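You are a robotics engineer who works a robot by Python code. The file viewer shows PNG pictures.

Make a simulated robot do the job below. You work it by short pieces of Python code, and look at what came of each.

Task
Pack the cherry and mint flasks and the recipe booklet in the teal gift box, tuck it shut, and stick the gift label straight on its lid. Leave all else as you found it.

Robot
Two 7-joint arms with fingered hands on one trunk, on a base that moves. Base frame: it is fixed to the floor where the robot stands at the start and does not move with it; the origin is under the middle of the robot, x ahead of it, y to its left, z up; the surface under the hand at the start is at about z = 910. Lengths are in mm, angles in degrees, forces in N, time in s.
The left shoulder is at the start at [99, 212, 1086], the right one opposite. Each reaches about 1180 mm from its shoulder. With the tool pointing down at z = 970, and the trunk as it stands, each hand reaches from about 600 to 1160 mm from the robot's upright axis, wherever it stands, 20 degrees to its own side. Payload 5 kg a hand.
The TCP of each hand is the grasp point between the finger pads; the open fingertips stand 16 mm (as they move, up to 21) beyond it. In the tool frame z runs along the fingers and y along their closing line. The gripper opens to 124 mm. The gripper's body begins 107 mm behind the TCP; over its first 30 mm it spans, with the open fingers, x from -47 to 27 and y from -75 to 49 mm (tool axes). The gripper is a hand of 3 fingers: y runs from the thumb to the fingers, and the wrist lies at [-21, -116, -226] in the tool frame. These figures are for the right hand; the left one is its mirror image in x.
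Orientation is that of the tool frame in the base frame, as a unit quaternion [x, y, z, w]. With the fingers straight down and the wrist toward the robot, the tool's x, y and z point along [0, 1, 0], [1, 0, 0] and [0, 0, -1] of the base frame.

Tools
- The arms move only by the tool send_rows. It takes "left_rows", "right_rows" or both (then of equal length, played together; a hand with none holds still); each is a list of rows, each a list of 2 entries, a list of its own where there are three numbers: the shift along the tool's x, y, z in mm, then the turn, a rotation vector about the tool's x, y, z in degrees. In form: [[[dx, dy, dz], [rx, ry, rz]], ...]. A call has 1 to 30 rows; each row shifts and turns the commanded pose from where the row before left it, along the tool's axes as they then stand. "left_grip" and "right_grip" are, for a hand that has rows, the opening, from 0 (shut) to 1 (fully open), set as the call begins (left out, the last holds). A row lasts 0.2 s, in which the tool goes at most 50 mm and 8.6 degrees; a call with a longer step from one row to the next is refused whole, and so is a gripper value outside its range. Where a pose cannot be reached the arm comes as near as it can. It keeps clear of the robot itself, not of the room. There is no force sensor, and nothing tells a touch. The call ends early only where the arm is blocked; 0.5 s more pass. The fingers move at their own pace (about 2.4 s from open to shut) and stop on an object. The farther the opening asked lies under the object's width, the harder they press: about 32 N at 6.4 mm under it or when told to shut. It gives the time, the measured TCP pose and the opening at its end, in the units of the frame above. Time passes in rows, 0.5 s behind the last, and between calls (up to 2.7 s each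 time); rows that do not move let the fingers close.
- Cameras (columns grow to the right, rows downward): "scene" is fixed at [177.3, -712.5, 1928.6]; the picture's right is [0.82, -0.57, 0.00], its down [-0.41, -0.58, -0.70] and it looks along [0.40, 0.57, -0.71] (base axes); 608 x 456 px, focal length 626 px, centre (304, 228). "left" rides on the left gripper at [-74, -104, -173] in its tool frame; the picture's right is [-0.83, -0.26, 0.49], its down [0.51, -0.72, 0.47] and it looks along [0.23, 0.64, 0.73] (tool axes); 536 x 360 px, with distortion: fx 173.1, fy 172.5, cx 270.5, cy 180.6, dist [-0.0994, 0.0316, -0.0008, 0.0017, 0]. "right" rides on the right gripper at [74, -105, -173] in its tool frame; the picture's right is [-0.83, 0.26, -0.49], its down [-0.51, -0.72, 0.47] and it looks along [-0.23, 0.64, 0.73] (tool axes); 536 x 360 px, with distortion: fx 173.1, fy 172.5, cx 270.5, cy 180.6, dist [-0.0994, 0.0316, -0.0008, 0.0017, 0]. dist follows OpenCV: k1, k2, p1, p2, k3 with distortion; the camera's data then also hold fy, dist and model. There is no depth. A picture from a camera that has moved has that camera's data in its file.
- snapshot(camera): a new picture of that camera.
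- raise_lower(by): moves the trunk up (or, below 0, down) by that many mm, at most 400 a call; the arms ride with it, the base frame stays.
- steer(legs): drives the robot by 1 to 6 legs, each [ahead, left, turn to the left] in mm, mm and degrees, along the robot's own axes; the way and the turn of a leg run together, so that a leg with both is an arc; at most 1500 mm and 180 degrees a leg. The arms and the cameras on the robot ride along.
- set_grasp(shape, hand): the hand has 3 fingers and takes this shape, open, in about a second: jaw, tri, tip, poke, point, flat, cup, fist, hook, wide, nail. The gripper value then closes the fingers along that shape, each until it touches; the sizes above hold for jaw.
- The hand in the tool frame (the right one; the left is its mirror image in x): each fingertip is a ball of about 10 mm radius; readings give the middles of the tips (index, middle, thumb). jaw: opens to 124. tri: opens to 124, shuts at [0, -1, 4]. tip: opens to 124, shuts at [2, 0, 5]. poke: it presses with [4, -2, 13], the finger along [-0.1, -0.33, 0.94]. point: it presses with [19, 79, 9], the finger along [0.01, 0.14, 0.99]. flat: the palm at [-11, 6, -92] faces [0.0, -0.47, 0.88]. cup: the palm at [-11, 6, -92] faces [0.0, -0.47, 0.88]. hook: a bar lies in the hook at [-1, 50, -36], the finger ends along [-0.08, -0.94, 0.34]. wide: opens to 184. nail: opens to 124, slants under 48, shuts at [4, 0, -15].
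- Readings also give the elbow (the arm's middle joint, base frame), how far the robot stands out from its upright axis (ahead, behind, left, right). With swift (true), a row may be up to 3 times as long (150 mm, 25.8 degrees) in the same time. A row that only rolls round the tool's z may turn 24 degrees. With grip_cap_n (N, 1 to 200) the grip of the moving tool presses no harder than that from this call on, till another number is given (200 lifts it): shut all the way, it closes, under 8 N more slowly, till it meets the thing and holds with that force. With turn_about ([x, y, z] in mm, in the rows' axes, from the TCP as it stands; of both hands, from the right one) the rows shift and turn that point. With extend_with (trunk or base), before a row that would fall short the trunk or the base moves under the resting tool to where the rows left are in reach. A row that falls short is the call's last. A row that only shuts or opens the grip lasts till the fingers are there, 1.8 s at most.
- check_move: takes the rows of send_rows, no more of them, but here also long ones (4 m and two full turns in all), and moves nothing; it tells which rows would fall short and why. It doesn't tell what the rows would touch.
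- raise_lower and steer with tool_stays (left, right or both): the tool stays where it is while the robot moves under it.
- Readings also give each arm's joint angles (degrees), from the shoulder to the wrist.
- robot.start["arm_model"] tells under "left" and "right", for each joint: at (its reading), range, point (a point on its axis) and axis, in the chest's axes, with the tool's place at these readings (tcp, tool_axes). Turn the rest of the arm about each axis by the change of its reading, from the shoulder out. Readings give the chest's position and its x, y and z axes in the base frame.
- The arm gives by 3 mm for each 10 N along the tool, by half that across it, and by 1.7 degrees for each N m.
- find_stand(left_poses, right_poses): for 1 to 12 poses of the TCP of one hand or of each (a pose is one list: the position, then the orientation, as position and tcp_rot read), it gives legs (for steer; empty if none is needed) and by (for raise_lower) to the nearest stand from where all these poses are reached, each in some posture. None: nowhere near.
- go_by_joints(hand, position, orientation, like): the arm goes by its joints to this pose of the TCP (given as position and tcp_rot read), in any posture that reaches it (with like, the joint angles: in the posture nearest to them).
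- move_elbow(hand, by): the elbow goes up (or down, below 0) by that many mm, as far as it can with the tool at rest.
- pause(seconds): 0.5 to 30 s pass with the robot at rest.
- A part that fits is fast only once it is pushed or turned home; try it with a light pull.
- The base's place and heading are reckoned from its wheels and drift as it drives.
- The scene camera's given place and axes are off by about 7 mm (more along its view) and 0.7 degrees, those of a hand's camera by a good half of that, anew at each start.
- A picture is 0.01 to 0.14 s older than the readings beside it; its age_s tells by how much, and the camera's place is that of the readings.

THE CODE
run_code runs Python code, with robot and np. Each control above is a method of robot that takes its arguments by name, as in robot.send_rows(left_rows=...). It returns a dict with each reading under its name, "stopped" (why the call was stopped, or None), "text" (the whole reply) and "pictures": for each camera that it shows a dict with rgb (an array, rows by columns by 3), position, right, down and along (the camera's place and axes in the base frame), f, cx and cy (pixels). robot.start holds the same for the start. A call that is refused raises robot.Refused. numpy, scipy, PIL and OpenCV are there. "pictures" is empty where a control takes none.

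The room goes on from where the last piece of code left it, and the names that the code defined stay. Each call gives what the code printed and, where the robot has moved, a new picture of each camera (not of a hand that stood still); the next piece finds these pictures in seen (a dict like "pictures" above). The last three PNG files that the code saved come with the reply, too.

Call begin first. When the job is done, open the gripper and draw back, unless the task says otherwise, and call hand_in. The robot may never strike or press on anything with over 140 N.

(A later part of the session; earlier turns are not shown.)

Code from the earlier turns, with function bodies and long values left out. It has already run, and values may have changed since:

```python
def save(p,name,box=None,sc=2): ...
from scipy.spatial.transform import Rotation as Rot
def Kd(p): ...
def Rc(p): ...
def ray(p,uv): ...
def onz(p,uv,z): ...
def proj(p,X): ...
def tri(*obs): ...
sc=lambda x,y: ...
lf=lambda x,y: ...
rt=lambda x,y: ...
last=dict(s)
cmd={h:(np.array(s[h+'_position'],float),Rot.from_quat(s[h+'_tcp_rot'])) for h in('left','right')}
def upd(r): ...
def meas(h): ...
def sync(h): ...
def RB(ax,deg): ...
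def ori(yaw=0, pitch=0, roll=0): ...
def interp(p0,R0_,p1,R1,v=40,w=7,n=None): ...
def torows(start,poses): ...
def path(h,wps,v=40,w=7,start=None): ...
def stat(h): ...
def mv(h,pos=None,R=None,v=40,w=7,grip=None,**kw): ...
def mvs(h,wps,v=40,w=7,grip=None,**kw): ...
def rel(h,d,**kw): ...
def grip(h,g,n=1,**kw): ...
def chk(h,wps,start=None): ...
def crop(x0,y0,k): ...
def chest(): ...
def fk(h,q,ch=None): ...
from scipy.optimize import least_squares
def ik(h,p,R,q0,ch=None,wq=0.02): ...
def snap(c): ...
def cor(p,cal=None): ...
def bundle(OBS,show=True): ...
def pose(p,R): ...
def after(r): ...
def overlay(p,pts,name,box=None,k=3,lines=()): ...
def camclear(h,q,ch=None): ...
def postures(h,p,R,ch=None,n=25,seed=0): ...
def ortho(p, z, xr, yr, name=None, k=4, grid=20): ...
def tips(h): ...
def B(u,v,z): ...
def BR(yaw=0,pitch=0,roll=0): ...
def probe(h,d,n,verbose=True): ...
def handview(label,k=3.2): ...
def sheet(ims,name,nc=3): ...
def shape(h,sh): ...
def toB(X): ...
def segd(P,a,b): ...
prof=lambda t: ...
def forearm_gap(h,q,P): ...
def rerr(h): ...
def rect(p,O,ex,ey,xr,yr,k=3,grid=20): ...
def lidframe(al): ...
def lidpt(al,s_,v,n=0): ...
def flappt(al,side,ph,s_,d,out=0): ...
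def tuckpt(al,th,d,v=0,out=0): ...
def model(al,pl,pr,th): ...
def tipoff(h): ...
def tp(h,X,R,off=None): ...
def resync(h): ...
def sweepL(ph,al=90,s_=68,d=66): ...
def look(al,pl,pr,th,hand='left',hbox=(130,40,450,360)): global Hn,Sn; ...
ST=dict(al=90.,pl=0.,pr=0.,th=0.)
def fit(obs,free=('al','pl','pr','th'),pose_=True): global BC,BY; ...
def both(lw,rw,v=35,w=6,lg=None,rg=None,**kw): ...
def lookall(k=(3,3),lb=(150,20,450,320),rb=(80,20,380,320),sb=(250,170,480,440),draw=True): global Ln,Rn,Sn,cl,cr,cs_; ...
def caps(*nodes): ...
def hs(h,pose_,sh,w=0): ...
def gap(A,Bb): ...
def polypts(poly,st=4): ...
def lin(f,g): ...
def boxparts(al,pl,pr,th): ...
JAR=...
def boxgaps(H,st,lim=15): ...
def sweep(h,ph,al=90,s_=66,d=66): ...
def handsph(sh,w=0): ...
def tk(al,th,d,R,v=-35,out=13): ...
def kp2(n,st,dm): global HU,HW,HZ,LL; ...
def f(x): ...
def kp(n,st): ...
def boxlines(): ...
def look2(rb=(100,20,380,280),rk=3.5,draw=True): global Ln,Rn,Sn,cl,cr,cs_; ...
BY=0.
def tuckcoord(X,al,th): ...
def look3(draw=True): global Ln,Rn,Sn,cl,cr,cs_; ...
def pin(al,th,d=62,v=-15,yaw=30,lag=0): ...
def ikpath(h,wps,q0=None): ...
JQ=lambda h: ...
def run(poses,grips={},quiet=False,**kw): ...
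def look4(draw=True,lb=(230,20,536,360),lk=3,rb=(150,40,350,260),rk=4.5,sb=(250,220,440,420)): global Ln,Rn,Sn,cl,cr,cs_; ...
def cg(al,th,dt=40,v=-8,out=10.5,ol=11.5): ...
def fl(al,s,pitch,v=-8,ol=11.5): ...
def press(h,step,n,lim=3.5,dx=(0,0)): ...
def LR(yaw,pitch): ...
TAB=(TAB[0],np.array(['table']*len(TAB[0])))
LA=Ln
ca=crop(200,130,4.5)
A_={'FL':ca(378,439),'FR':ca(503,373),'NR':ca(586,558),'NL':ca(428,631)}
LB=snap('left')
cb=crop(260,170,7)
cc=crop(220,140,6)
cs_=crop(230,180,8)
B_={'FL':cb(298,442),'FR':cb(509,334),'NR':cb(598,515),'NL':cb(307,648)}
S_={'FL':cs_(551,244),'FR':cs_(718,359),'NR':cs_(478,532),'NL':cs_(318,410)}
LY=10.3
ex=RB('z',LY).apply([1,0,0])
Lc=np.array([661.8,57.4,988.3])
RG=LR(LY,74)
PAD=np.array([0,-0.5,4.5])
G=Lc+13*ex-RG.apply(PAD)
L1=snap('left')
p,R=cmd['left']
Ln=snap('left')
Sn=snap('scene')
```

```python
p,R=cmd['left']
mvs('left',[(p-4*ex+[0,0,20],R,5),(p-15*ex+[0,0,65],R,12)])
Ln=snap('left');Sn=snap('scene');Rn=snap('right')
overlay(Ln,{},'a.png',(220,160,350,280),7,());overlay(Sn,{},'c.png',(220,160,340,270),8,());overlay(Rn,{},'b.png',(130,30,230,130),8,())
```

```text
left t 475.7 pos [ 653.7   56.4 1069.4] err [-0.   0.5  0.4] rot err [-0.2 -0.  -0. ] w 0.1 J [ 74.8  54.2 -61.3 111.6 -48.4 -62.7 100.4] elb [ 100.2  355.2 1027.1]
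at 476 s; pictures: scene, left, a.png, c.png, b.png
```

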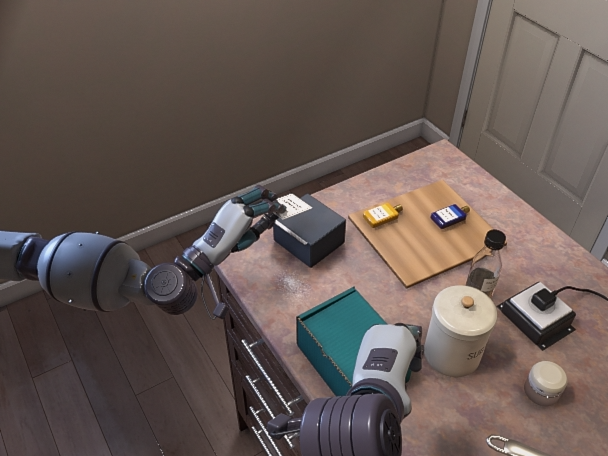

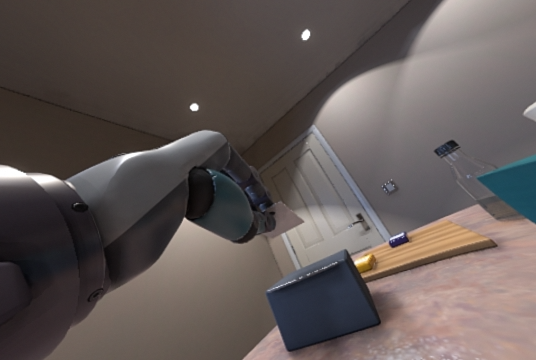

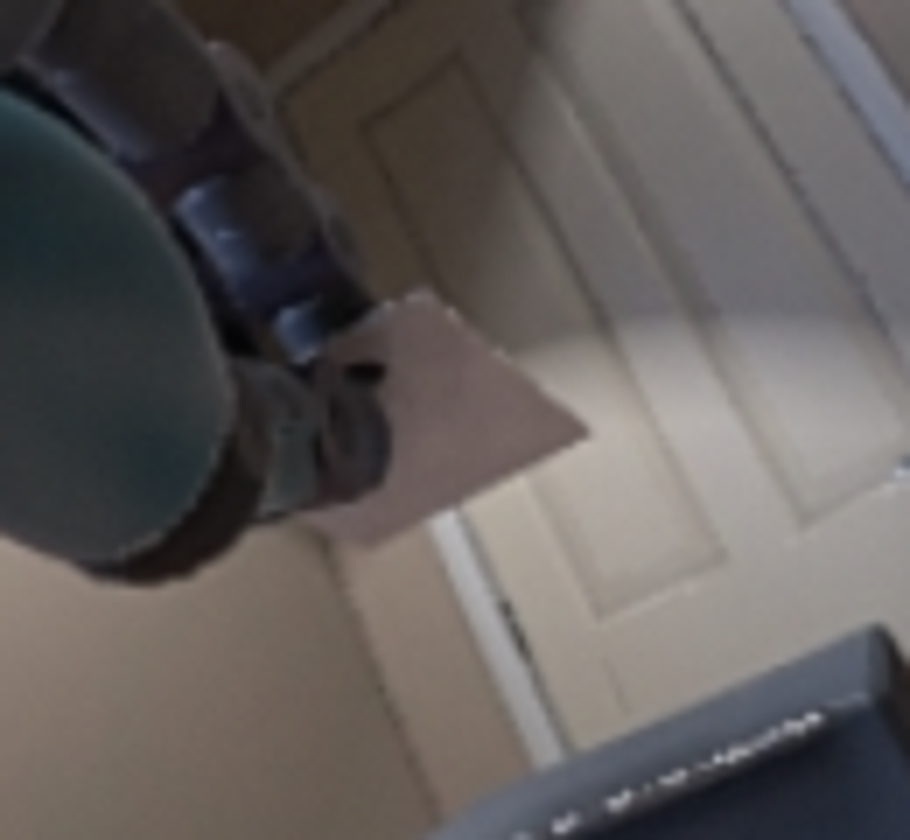

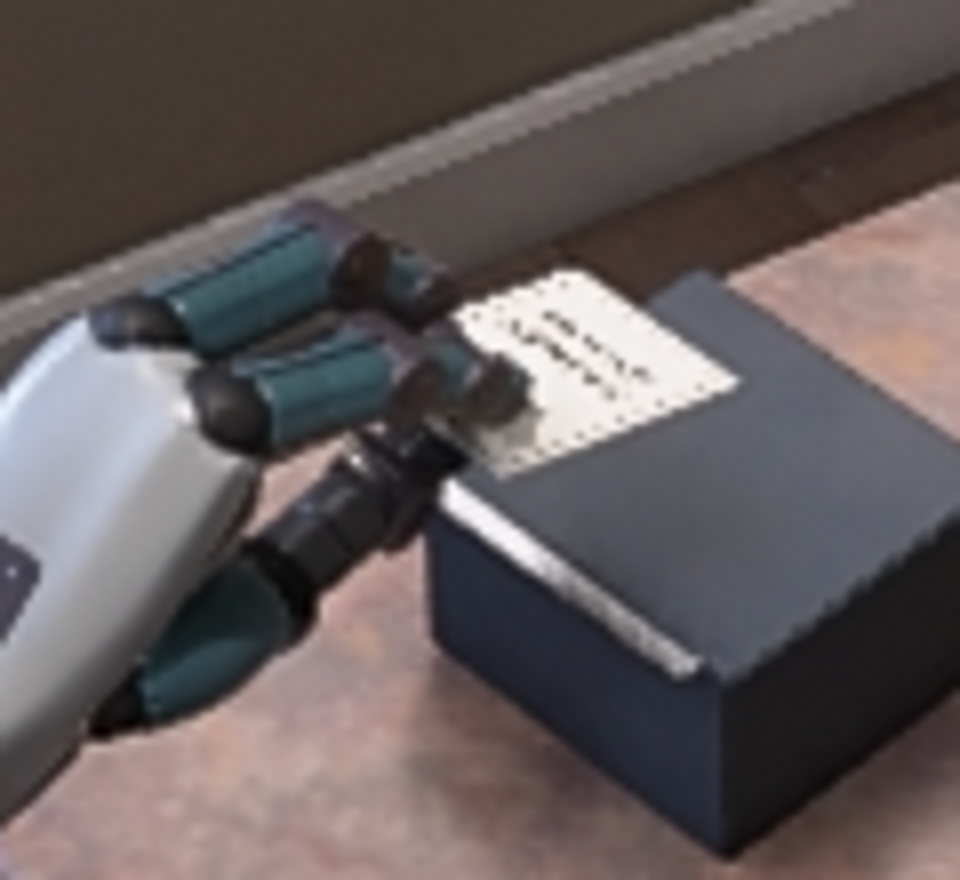

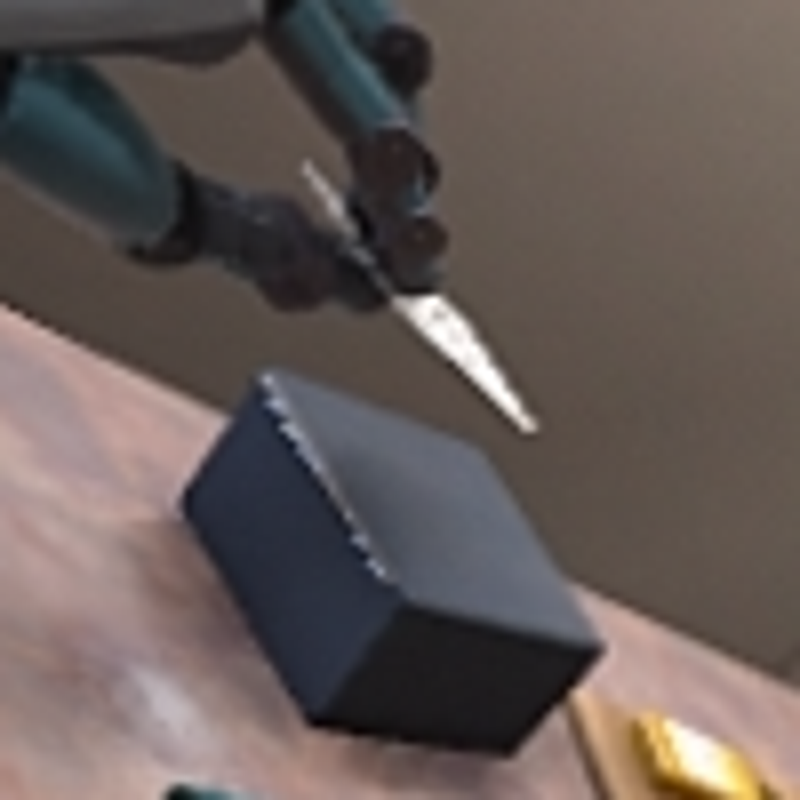

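```python
ca=crop(220,160,7);cs_=crop(220,160,8);cr=crop(130,30,8)
LW,LH=61.0,85.5
LK={'FL':(LH/2,LW/2,0),'FR':(LH/2,-LW/2,0),'NR':(-LH/2,-LW/2,0),'NL':(-LH/2,LW/2,0)}
SOFF=np.array([-2.7,-1.0,0.5])
def fitlab(obs,x0):
    def f(x):
        R=Rot.from_euler('ZYX',x[3:6],degrees=True);o=[]
        for p,n,uv,isS in obs:
            X=x[:3]+R.apply(LK[n])+(SOFF+x[6:9] if isS else 0);o.append(proj(cor(p),X)[0]-uv)
        return np.r_[np.concatenate(o),x[6:9]*0.4]
    r=least_squares(f,np.r_[x0,0,0,0]);print(r.x.round(1),np.linalg.norm(r.fun[:-3].reshape(-1,2),axis=1).round(1));return r.x[:3],Rot.from_euler('ZYX',r.x[3:6],degrees=True)
obs=[(Ln,'NR',ca(420,288),0),(Ln,'FR',ca(593,433),0),(Ln,'FL',ca(364,551),0),(Sn,'FL',cs_(570,263),1),(Sn,'FR',cs_(745,382),1),(Sn,'NR',cs_(500,479),1)]
lp,lR=fitlab(obs,[685,60,1060,10,16,0])
p,R=meas('left');LPOS=R.inv().apply(lp-p);LROT=R.inv()*lR
print(LPOS,[ (k,R.inv().apply(lp+lR.apply(LK[k])-p).round(1)) for k in LK])
overlay(Rn,{k:lp+lR.apply(LK[k]) for k in LK},'a.png',(130,30,230,130),8,())
ST.update(al=-2.5,th=88)
overlay(Rn,{},'b.png',(120,115,240,235),8,());overlay(Sn,{},'c.png',(285,275,385,375),9,())
```

```text
[ 685.1   63.1 1062.8   10.1   15.6   -0.     0.1   -0.1    0.2] [0.2 0.2 0.3 0.5 0.6 0.4]
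[ 1.   2.5 32.7] [('FL', array([31.4,  2.9, 75.5])), ('FR', array([-29.6,   2.6,  75.3])), ('NR', array([-29.3,   2.1, -10.2])), ('NL', array([ 31.7,   2.4, -10. ]))]
at 476 s; pictures: a.png, b.png, c.png
```

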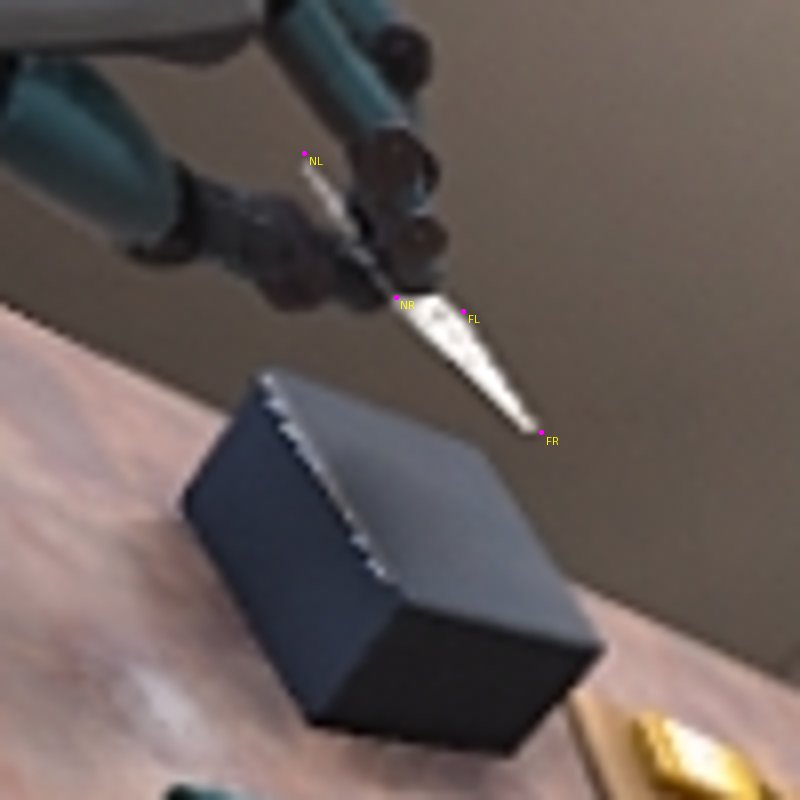

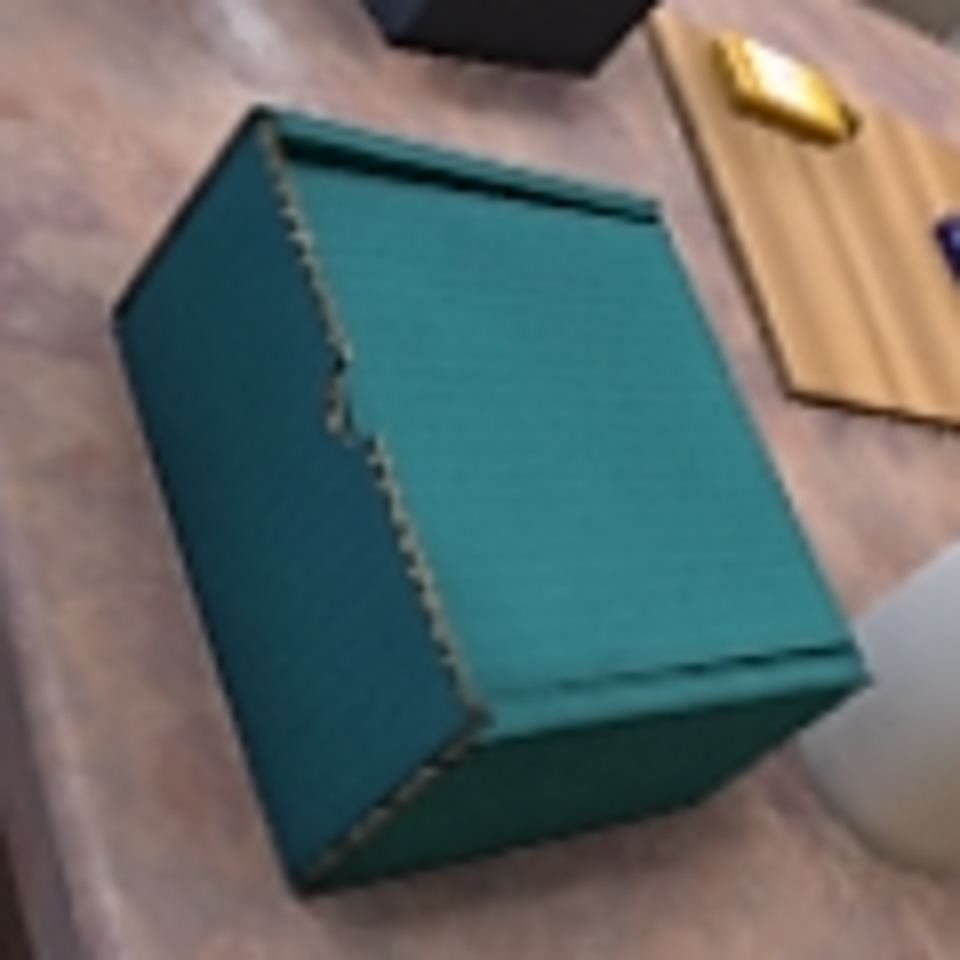

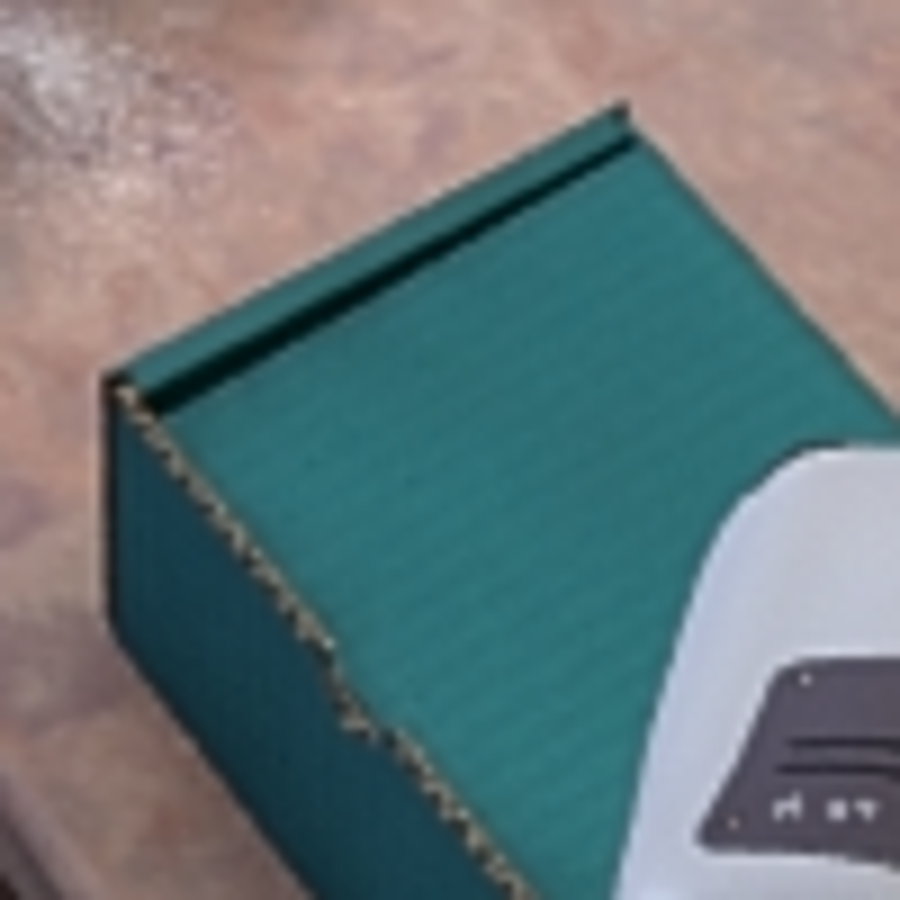

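```python
cr=crop(120,115,8);RA=Rn
obsR=[(Rn,'FLt',cr(256,106)),(Rn,'RLt',cr(660,200)),(Rn,'RRt',cr(868,680)),(Rn,'FRt',cr(478,737)),(Rn,'FLb',cr(112,322)),(Rn,'FRb',cr(300,896)),(Rn,'RRb',cr(695,803))]
fit(obsR,())
lay=(B(-36,0,1026),LR(BY,70))
HL=hs('left',lay,'jaw',0)
for yw,pt,rl in[(55,5,0),(65,0,0),(75,0,0),(65,10,0),(65,0,10),(75,5,15),(85,0,10)]:
    P=tp('right',B(33,0,1013),BR(yw,pt,rl));q,e,er=ik('right',P[0],P[1],JQ('right'));H=hs('right',P,'point')
    print((yw,pt,rl),q.round(),round(e,1),camclear('right',q),gap(H,HL),gap(H,JAR))
```

```text
box [ 631.6 -229.1    0. ] -1.7 {'al': -2.5, 'pl': np.float64(91.4), 'pr': np.float64(90.8), 'th': 88} res [0.9 1.1 0.1 0.5 1.6 0.4 0.3]
(55, 5, 0) [ 95.  36. -55.  92.  72. -71.  -7.] 0.0 (17, 108) (19, 'thumb', 'index') (58, 'middle', 'jar')
(65, 0, 0) [ 96.  31. -52.  82.  80. -77. -22.] 0.0 (46, 99) (29, 'thumb', 'index') (46, 'middle', 'jar')
(75, 0, 0) [ 97.  28. -50.  74.  85. -82. -36.] 0.0 (67, 86) (36, 'thumb', 'index') (39, 'middle', 'jar')
(65, 10, 0) [ 95.  35. -54.  90.  75. -69. -22.] 0.0 (36, 103) (24, 'thumb', 'index') (53, 'middle', 'jar')
(65, 0, 10) [ 91.  33. -47.  82.  85. -72. -26.] 0.0 (44, 100) (31, 'thumb', 'index') (43, 'middle', 'jar')
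(75, 5, 15) [ 88.  30. -41.  77.  91. -72. -44.] 0.0 (64, 89) (38, 'thumb', 'index') (36, 'middle', 'jar')
(85, 0, 10) [ 94.  25. -42.  66.  91. -84. -53.] 0.0 (84, 70) (40, 'index', 'index') (28, 'middle', 'jar')
at 476 s; pictures: none, as the robot has not moved
```

```python
shape('right','point')
RR=BR(70,3,5)
hov=tp('right',B(36,-10,1090),RR)
mvs('right',[tp('right',B(0,-70,1150),BR(58,12,2))+(25,),hov+(20,)])
def labpose(uc,vc,zfar,pitch,yaw=0):
    # left-hand pose that puts the label's far edge at height zfar, so that laid flat its centre is at (uc,vc)
    R=LR(BY+yaw,pitch);far=LPOS+LROT.apply([LH/2,0,0])
    return (B(uc+LH/2,vc,zfar)-R.apply(far),R)
Ph=labpose(2,0,1038,70)
print(Ph[0],toB(Ph[0]))
wp=[(np.array([615,-60,1085.]),LR(4,72),25),(Ph[0]+[0,0,15],Ph[1],20),Ph+(8,)]
ikpath('left',wp)
mvs('left',wp)
Ln=snap('left');Sn=snap('scene');Rn=snap('right')
overlay(Ln,{},'a.png',(220,160,400,320),5.5,());overlay(Sn,{},'c.png',(280,260,430,420),6,());overlay(Rn,{},'b.png',(130,110,330,310),5,())
```

```text
right t 479.8 pos [ 653.1 -322.5 1079.9] err [-2.  -1.1 -1.2] rot err [-0.2 -0.1  0.2] w 0.1 J [101.1  33.1 -51.7  79.7  89.2 -76.8 -29.7] elb [ 274.7 -675.6 1122.7]
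[ 604.5 -229.2 1061.2] [ -27.1   -0.9 1061.2]
   [ 77.  48. -64. 119. -44. -66.  91.] 0.0 0.0 (-108, 21)
   [ 80.  32. -69. 116. -44. -70.  83.] 0.0 0.0 (-103, 37)
   [ 79.  32. -69. 115. -46. -70.  84.] 0.0 0.0 (-104, 34)
left t 483.4 pos [ 606.4 -229.9 1061.9] err [ 1.9 -0.7  0.7] rot err [ 0.1 -0.3  0.1] w 0.1 J [ 78.2  31.8 -69.  114.9 -46.  -69.5  84.2] elb [202.7 212.6 961. ]
at 483 s; pictures: scene, right, left, a.png, c.png, b.png
```

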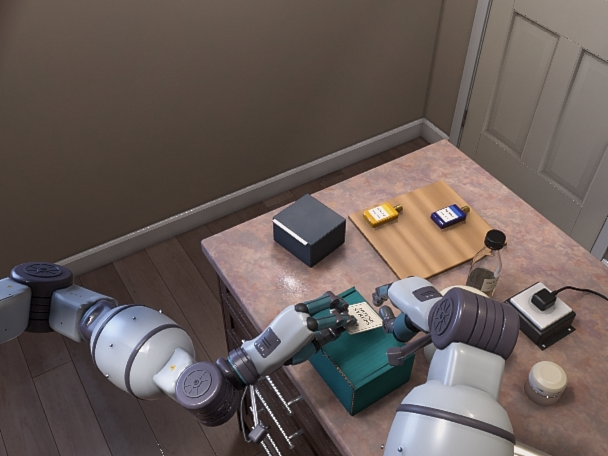

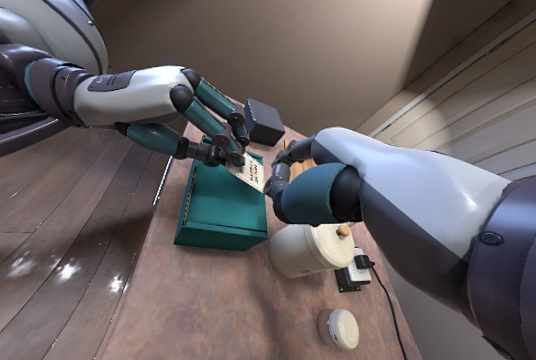

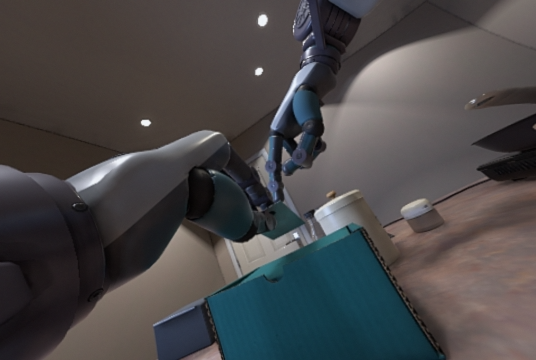

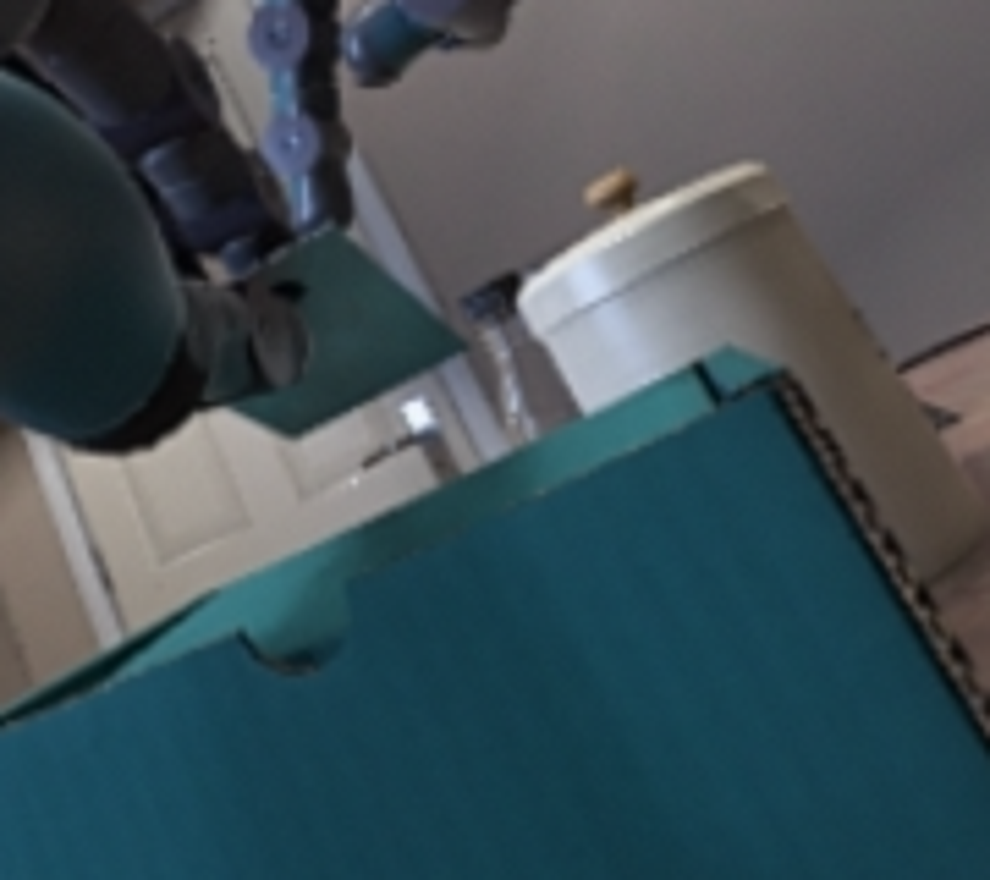

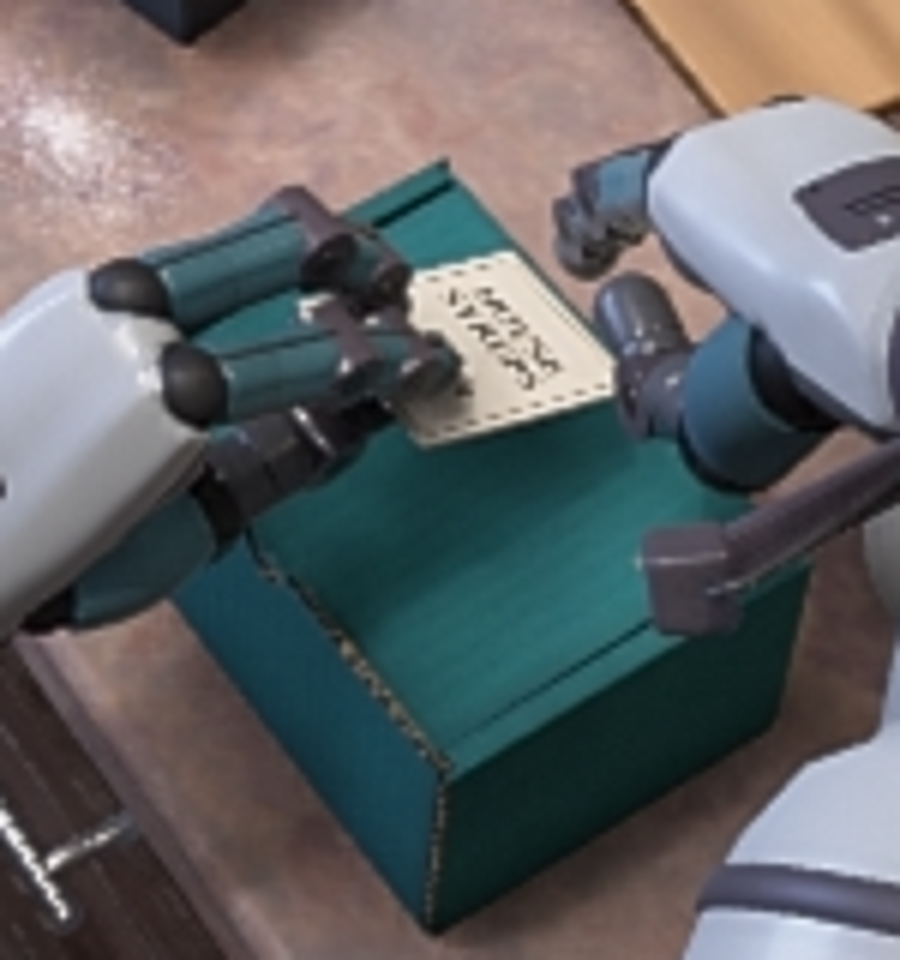

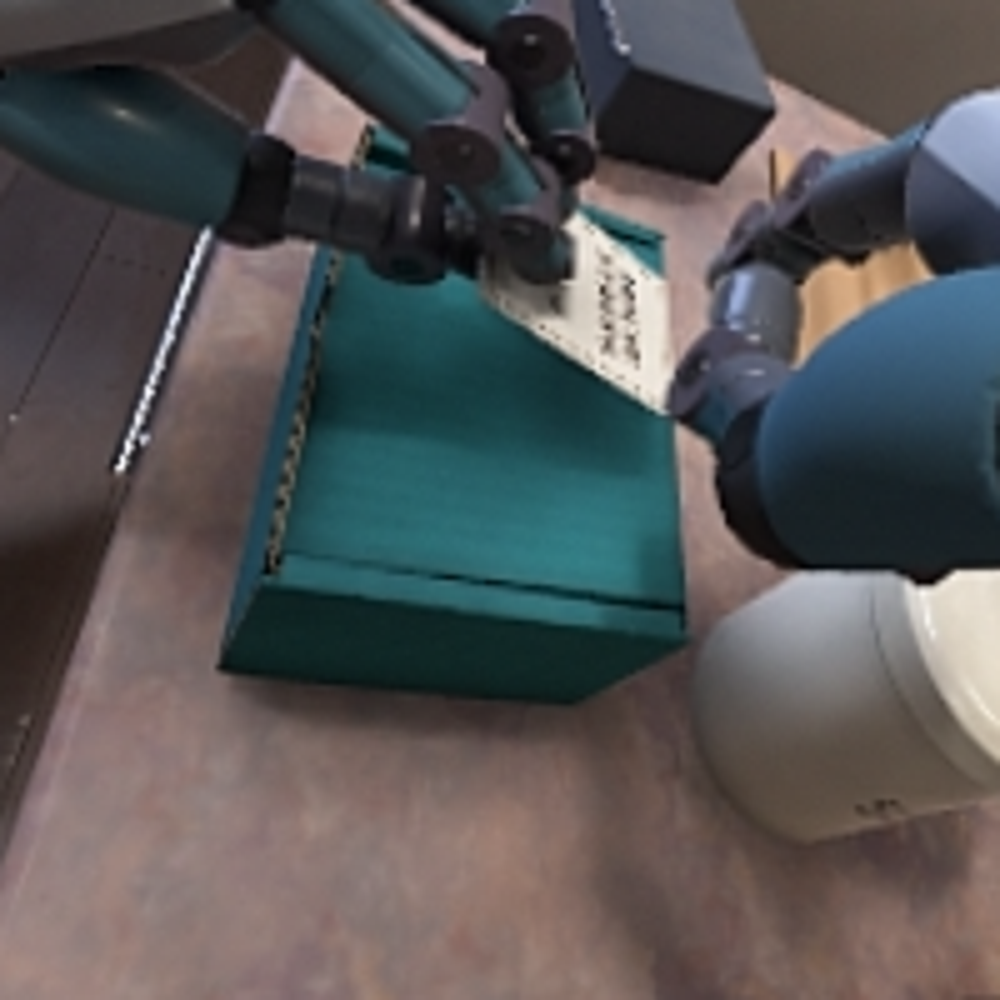

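```python
ca=crop(220,160,5.5);cs_=crop(280,260,6);cr=crop(130,110,5)
ob=[('S','RLt',cs_(446,160)),('S','FRt',cs_(447,782)),('S','FRb',cs_(432,936)),('S','RRb',cs_(776,718)),
('R','FRt',cr(262,586)),('R','RRt',cr(690,641)),('R','FRb',cr(219,670)),('R','RRb',cr(576,703)),('R','RLt',cr(664,237)),('R','FLt',cr(366,124)),
('L','RRt',ca(730,345)),('L','FRt',ca(790,372)),
('S','FL',cs_(514,249)),('S','NR',cs_(421,448)),('S','NL',cs_(298,303)),
('R','FL',cr(668,280)),('R','FR',cr(669,418)),('R','NR',cr(480,296)),
('L','NR',ca(329,223)),('L','FR',ca(469,346)),('L','FL',ca(292,439))]
def joint(ob,P,x0):
    def f(x):
        Rb=RB('z',x[2]);Rl=Rot.from_euler('ZYX',x[6:9],degrees=True);o=[]
        off={'S':x[9:12],'R':x[12:15],'L':np.zeros(3)}
        for c,n,uv in ob:
            X=x[3:6]+Rl.apply(LK[n]) if n in LK else np.array([x[0],x[1],0])+Rb.apply(kp(n,ST))
            o.append(proj(cor(P[c]),X+off[c])[0]-uv)
        return np.r_[np.concatenate(o),x[9:15]*0.25]
    r=least_squares(f,np.r_[x0,np.zeros(6)],loss='soft_l1');x=r.x
    print('box',x[:3].round(1),'label',x[3:9].round(1),'off',x[9:].round(1));print(np.linalg.norm(r.fun[:-6].reshape(-1,2),axis=1).round(1))
    Rl=Rot.from_euler('ZYX',x[6:9],degrees=True)
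    print({k:RB('z',-x[2]).apply(x[3:6]+Rl.apply(LK[k])-[x[0],x[1],0]).round(1) for k in LK},'rel yaw',round(x[6]-x[2],2));return x
x=joint(ob,{'S':Sn,'R':Rn,'L':Ln},[631.6,-229,-1.7,636,-229,1052,-1.7,20,0])
p,R=meas('left');print(R.inv().apply(x[3:6]-p))
```

```text
box [ 630.7 -230.9   -1.7] label [ 635.1 -230.  1051.3   -1.9   21.7   -0.6] off [-1.1  1.8 -0.2 -0.2  2.2  3.4]
[0.8 0.7 0.4 0.6 0.4 0.1 0.2 0.3 0.2 0.6 1.7 3.6 0.5 0.2 0.9 0.1 2.2 0.7 0.3 0.8 0.5]
{'FL': array([  44.1,   31.4, 1035.2]), 'FR': array([  44.1,  -29.6, 1035.8]), 'NR': array([ -35.4,  -29.3, 1067.4]), 'NL': array([ -35.3,   31.7, 1066.8])} rel yaw -0.24
[ 0.7 -0.3 30.6]
at 483 s; pictures: none, as the robot has not moved
```

```python
BC=np.array([631.0,-230.2,0]);BY=-1.7
p,R=cmd['left'];R=RB('z',0.2)*R
mv('left',p+[0,-0.5,-26],R,v=6)
mv('right',*tp('right',B(39,0,1045),RR),v=12)
L1=snap('left');R1=snap('right')
rel('left',[0,0,-5.5],v=2)
Ln=snap('left');Sn=snap('scene');Rn=snap('right')
overlay(Ln,{},'a.png',(220,160,360,280),7,());overlay(Sn,{},'c.png',(300,280,410,390),8,());overlay(Rn,{},'b.png',(170,110,310,250),7,())
```

```text
left t 484.7 pos [ 606.4 -228.5 1034.4] err [ 1.9  1.2 -0.8] rot err [ 0.1 -0.3 -0.1] w 0.1 J [ 77.   31.9 -70.1 113.5 -48.6 -69.2  86.6] elb [195.4 209.6 950.4]
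right t 486.1 pos [ 656.8 -312.7 1035.3] err [-1.  -0.1 -0.8] rot err [-0.2 -0.1  0.2] w 0.1 J [ 98.6  32.9 -53.1  79.8  88.  -73.6 -30.7] elb [ 270.  -673.8 1102.7]
left t 487.0 pos [ 605.8 -230.7 1029.6] err [ 1.3 -1.  -0.1] rot err [ 0.1 -0.3 -0.1] w 0.1 J [ 76.5  31.7 -70.2 113.2 -49.2 -69.1  87. ] elb [193.1 204.5 947. ]
at 487 s; pictures: scene, right, left, a.png, c.png, b.png
```

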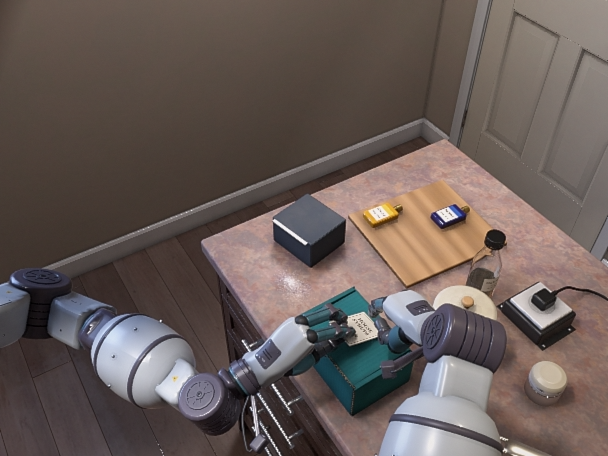

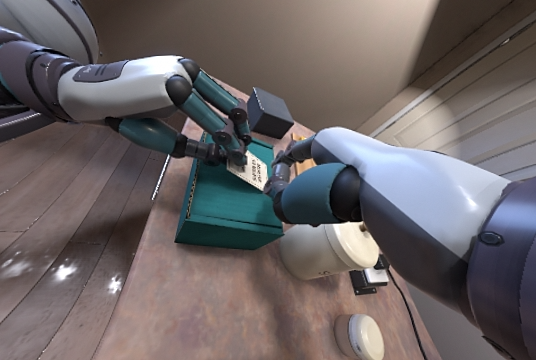

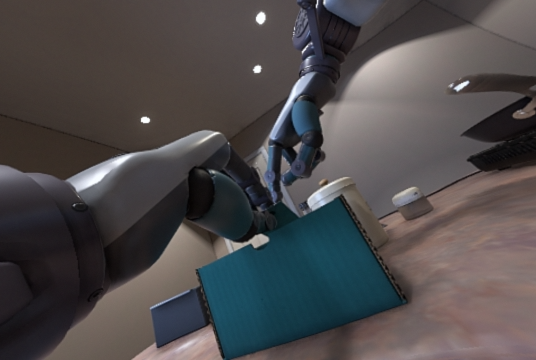

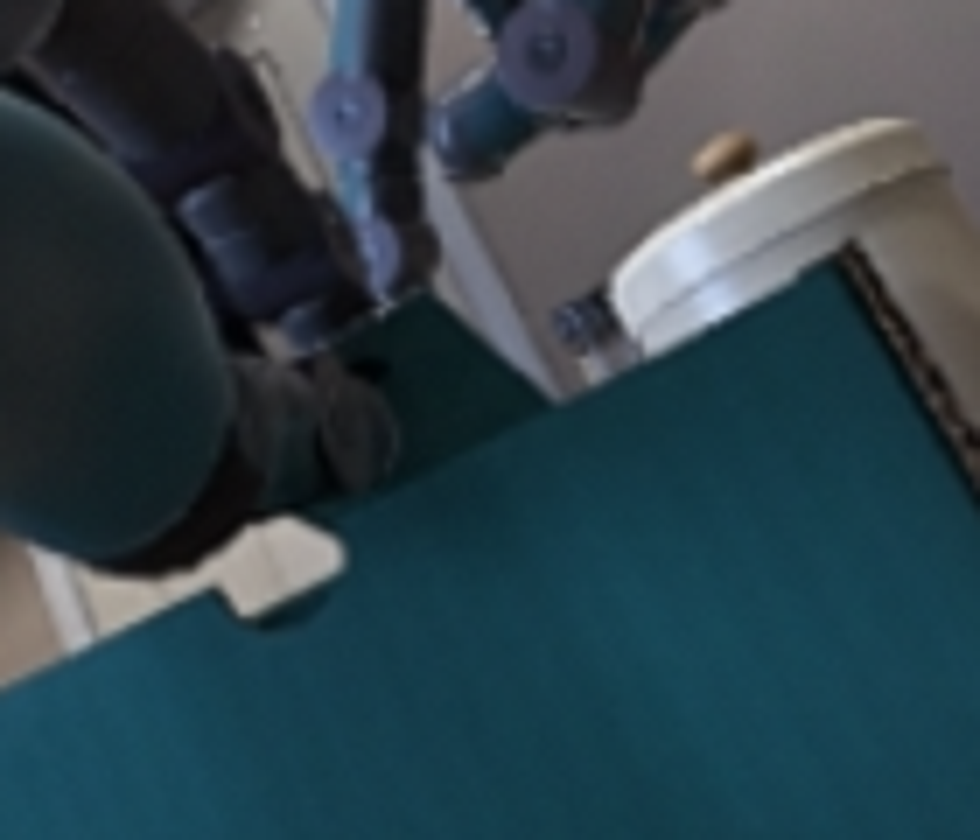

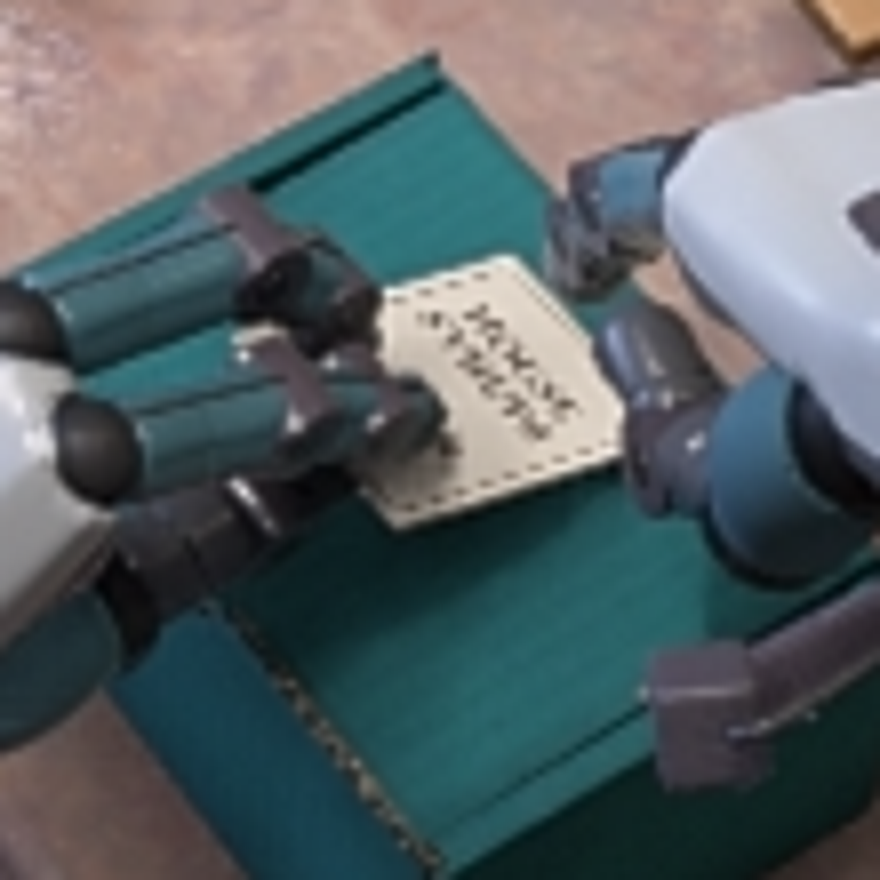

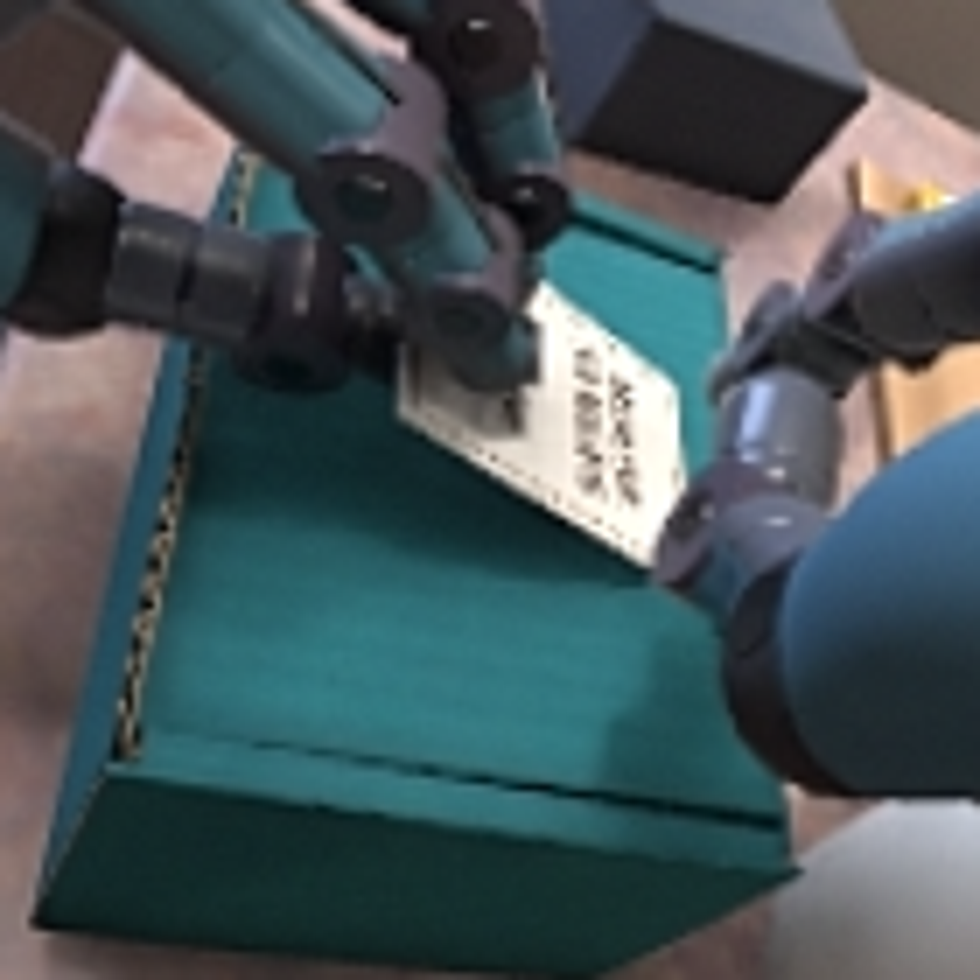

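```python
rel('left',[0,0,-2],v=2)
mv('right',*tp('right',B(39,0,1020),RR),v=6)
ims=[];imr=[]
for z in(1017,1015,1013.5):
    mv('right',*tp('right',B(39,0,z),RR),v=2)
    print(toB(tips('right')[0]).round(1),last['right_fingertips'][0])
    ims.append(snap('scene'));imr.append(snap('right'))
Ln=snap('left');Sn=ims[-1];Rn=imr[-1]
from PIL import Image
def strip(L,box,k,name):
    W=[np.array(Image.fromarray(p['rgb'][box[1]:box[3],box[0]:box[2]]).resize(((box[2]-box[0])*k,(box[3]-box[1])*k),Image.BICUBIC)) for p in L]
    Image.fromarray(np.hstack(W)).save(name)
strip(ims,(330,295,395,360),7,'c.png');strip(imr,(225,135,295,205),7,'b.png');overlay(Ln,{},'a.png',(220,160,360,280),7,())
```

```text
left t 487.5 pos [ 606.6 -230.  1027.5] err [ 2.1 -0.3 -0.2] rot err [ 0.1 -0.3 -0.1] w 0.1 J [ 76.4  31.7 -70.2 113.  -49.5 -69.   87.1] elb [191.5 206.7 947.4]
right t 489.0 pos [ 657.1 -313.7 1010. ] err [-0.7 -1.1 -1.1] rot err [-0.2 -0.1  0.2] w 0.1 J [ 96.7  33.  -53.1  79.9  87.3 -72.3 -31.6] elb [ 262.9 -675.3 1091. ]
right t 489.7 pos [ 657.4 -313.5 1008.3] err [-0.4 -0.9  0.2] rot err [-0.1 -0.1  0.2] w 0.1 J [ 96.5  33.  -53.1  79.9  87.3 -72.1 -31.7] elb [ 264.8 -674.9 1088.5]
[  36.7   -3.9 1015.8] [19.0, 77.0, -0.2]
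right t 490.4 pos [ 656.3 -313.1 1006.1] err [-1.5 -0.5 -0. ] rot err [ 0.  -0.3  0.1] w 118.8 J [ 96.2  33.  -53.   79.9  87.3 -71.9 -31.8] elb [ 266.1 -672.4 1086.5]
[  36.4   -2.2 1015.1] [18.8, 78.7, -1.4]
right t 491.1 pos [ 656.7 -313.3 1005.8] err [-1.1 -0.7  1.2] rot err [ 0.3 -0.1  0.1] w 0.1 J [ 96.1  33.  -52.9  79.8  87.4 -71.8 -31.9] elb [ 266.1 -672.4 1086.5]
[  36.5   -3.5 1014.7] [18.7, 77.5, -1.1]
at 491 s; pictures: scene, right, c.png, b.png, a.png
```

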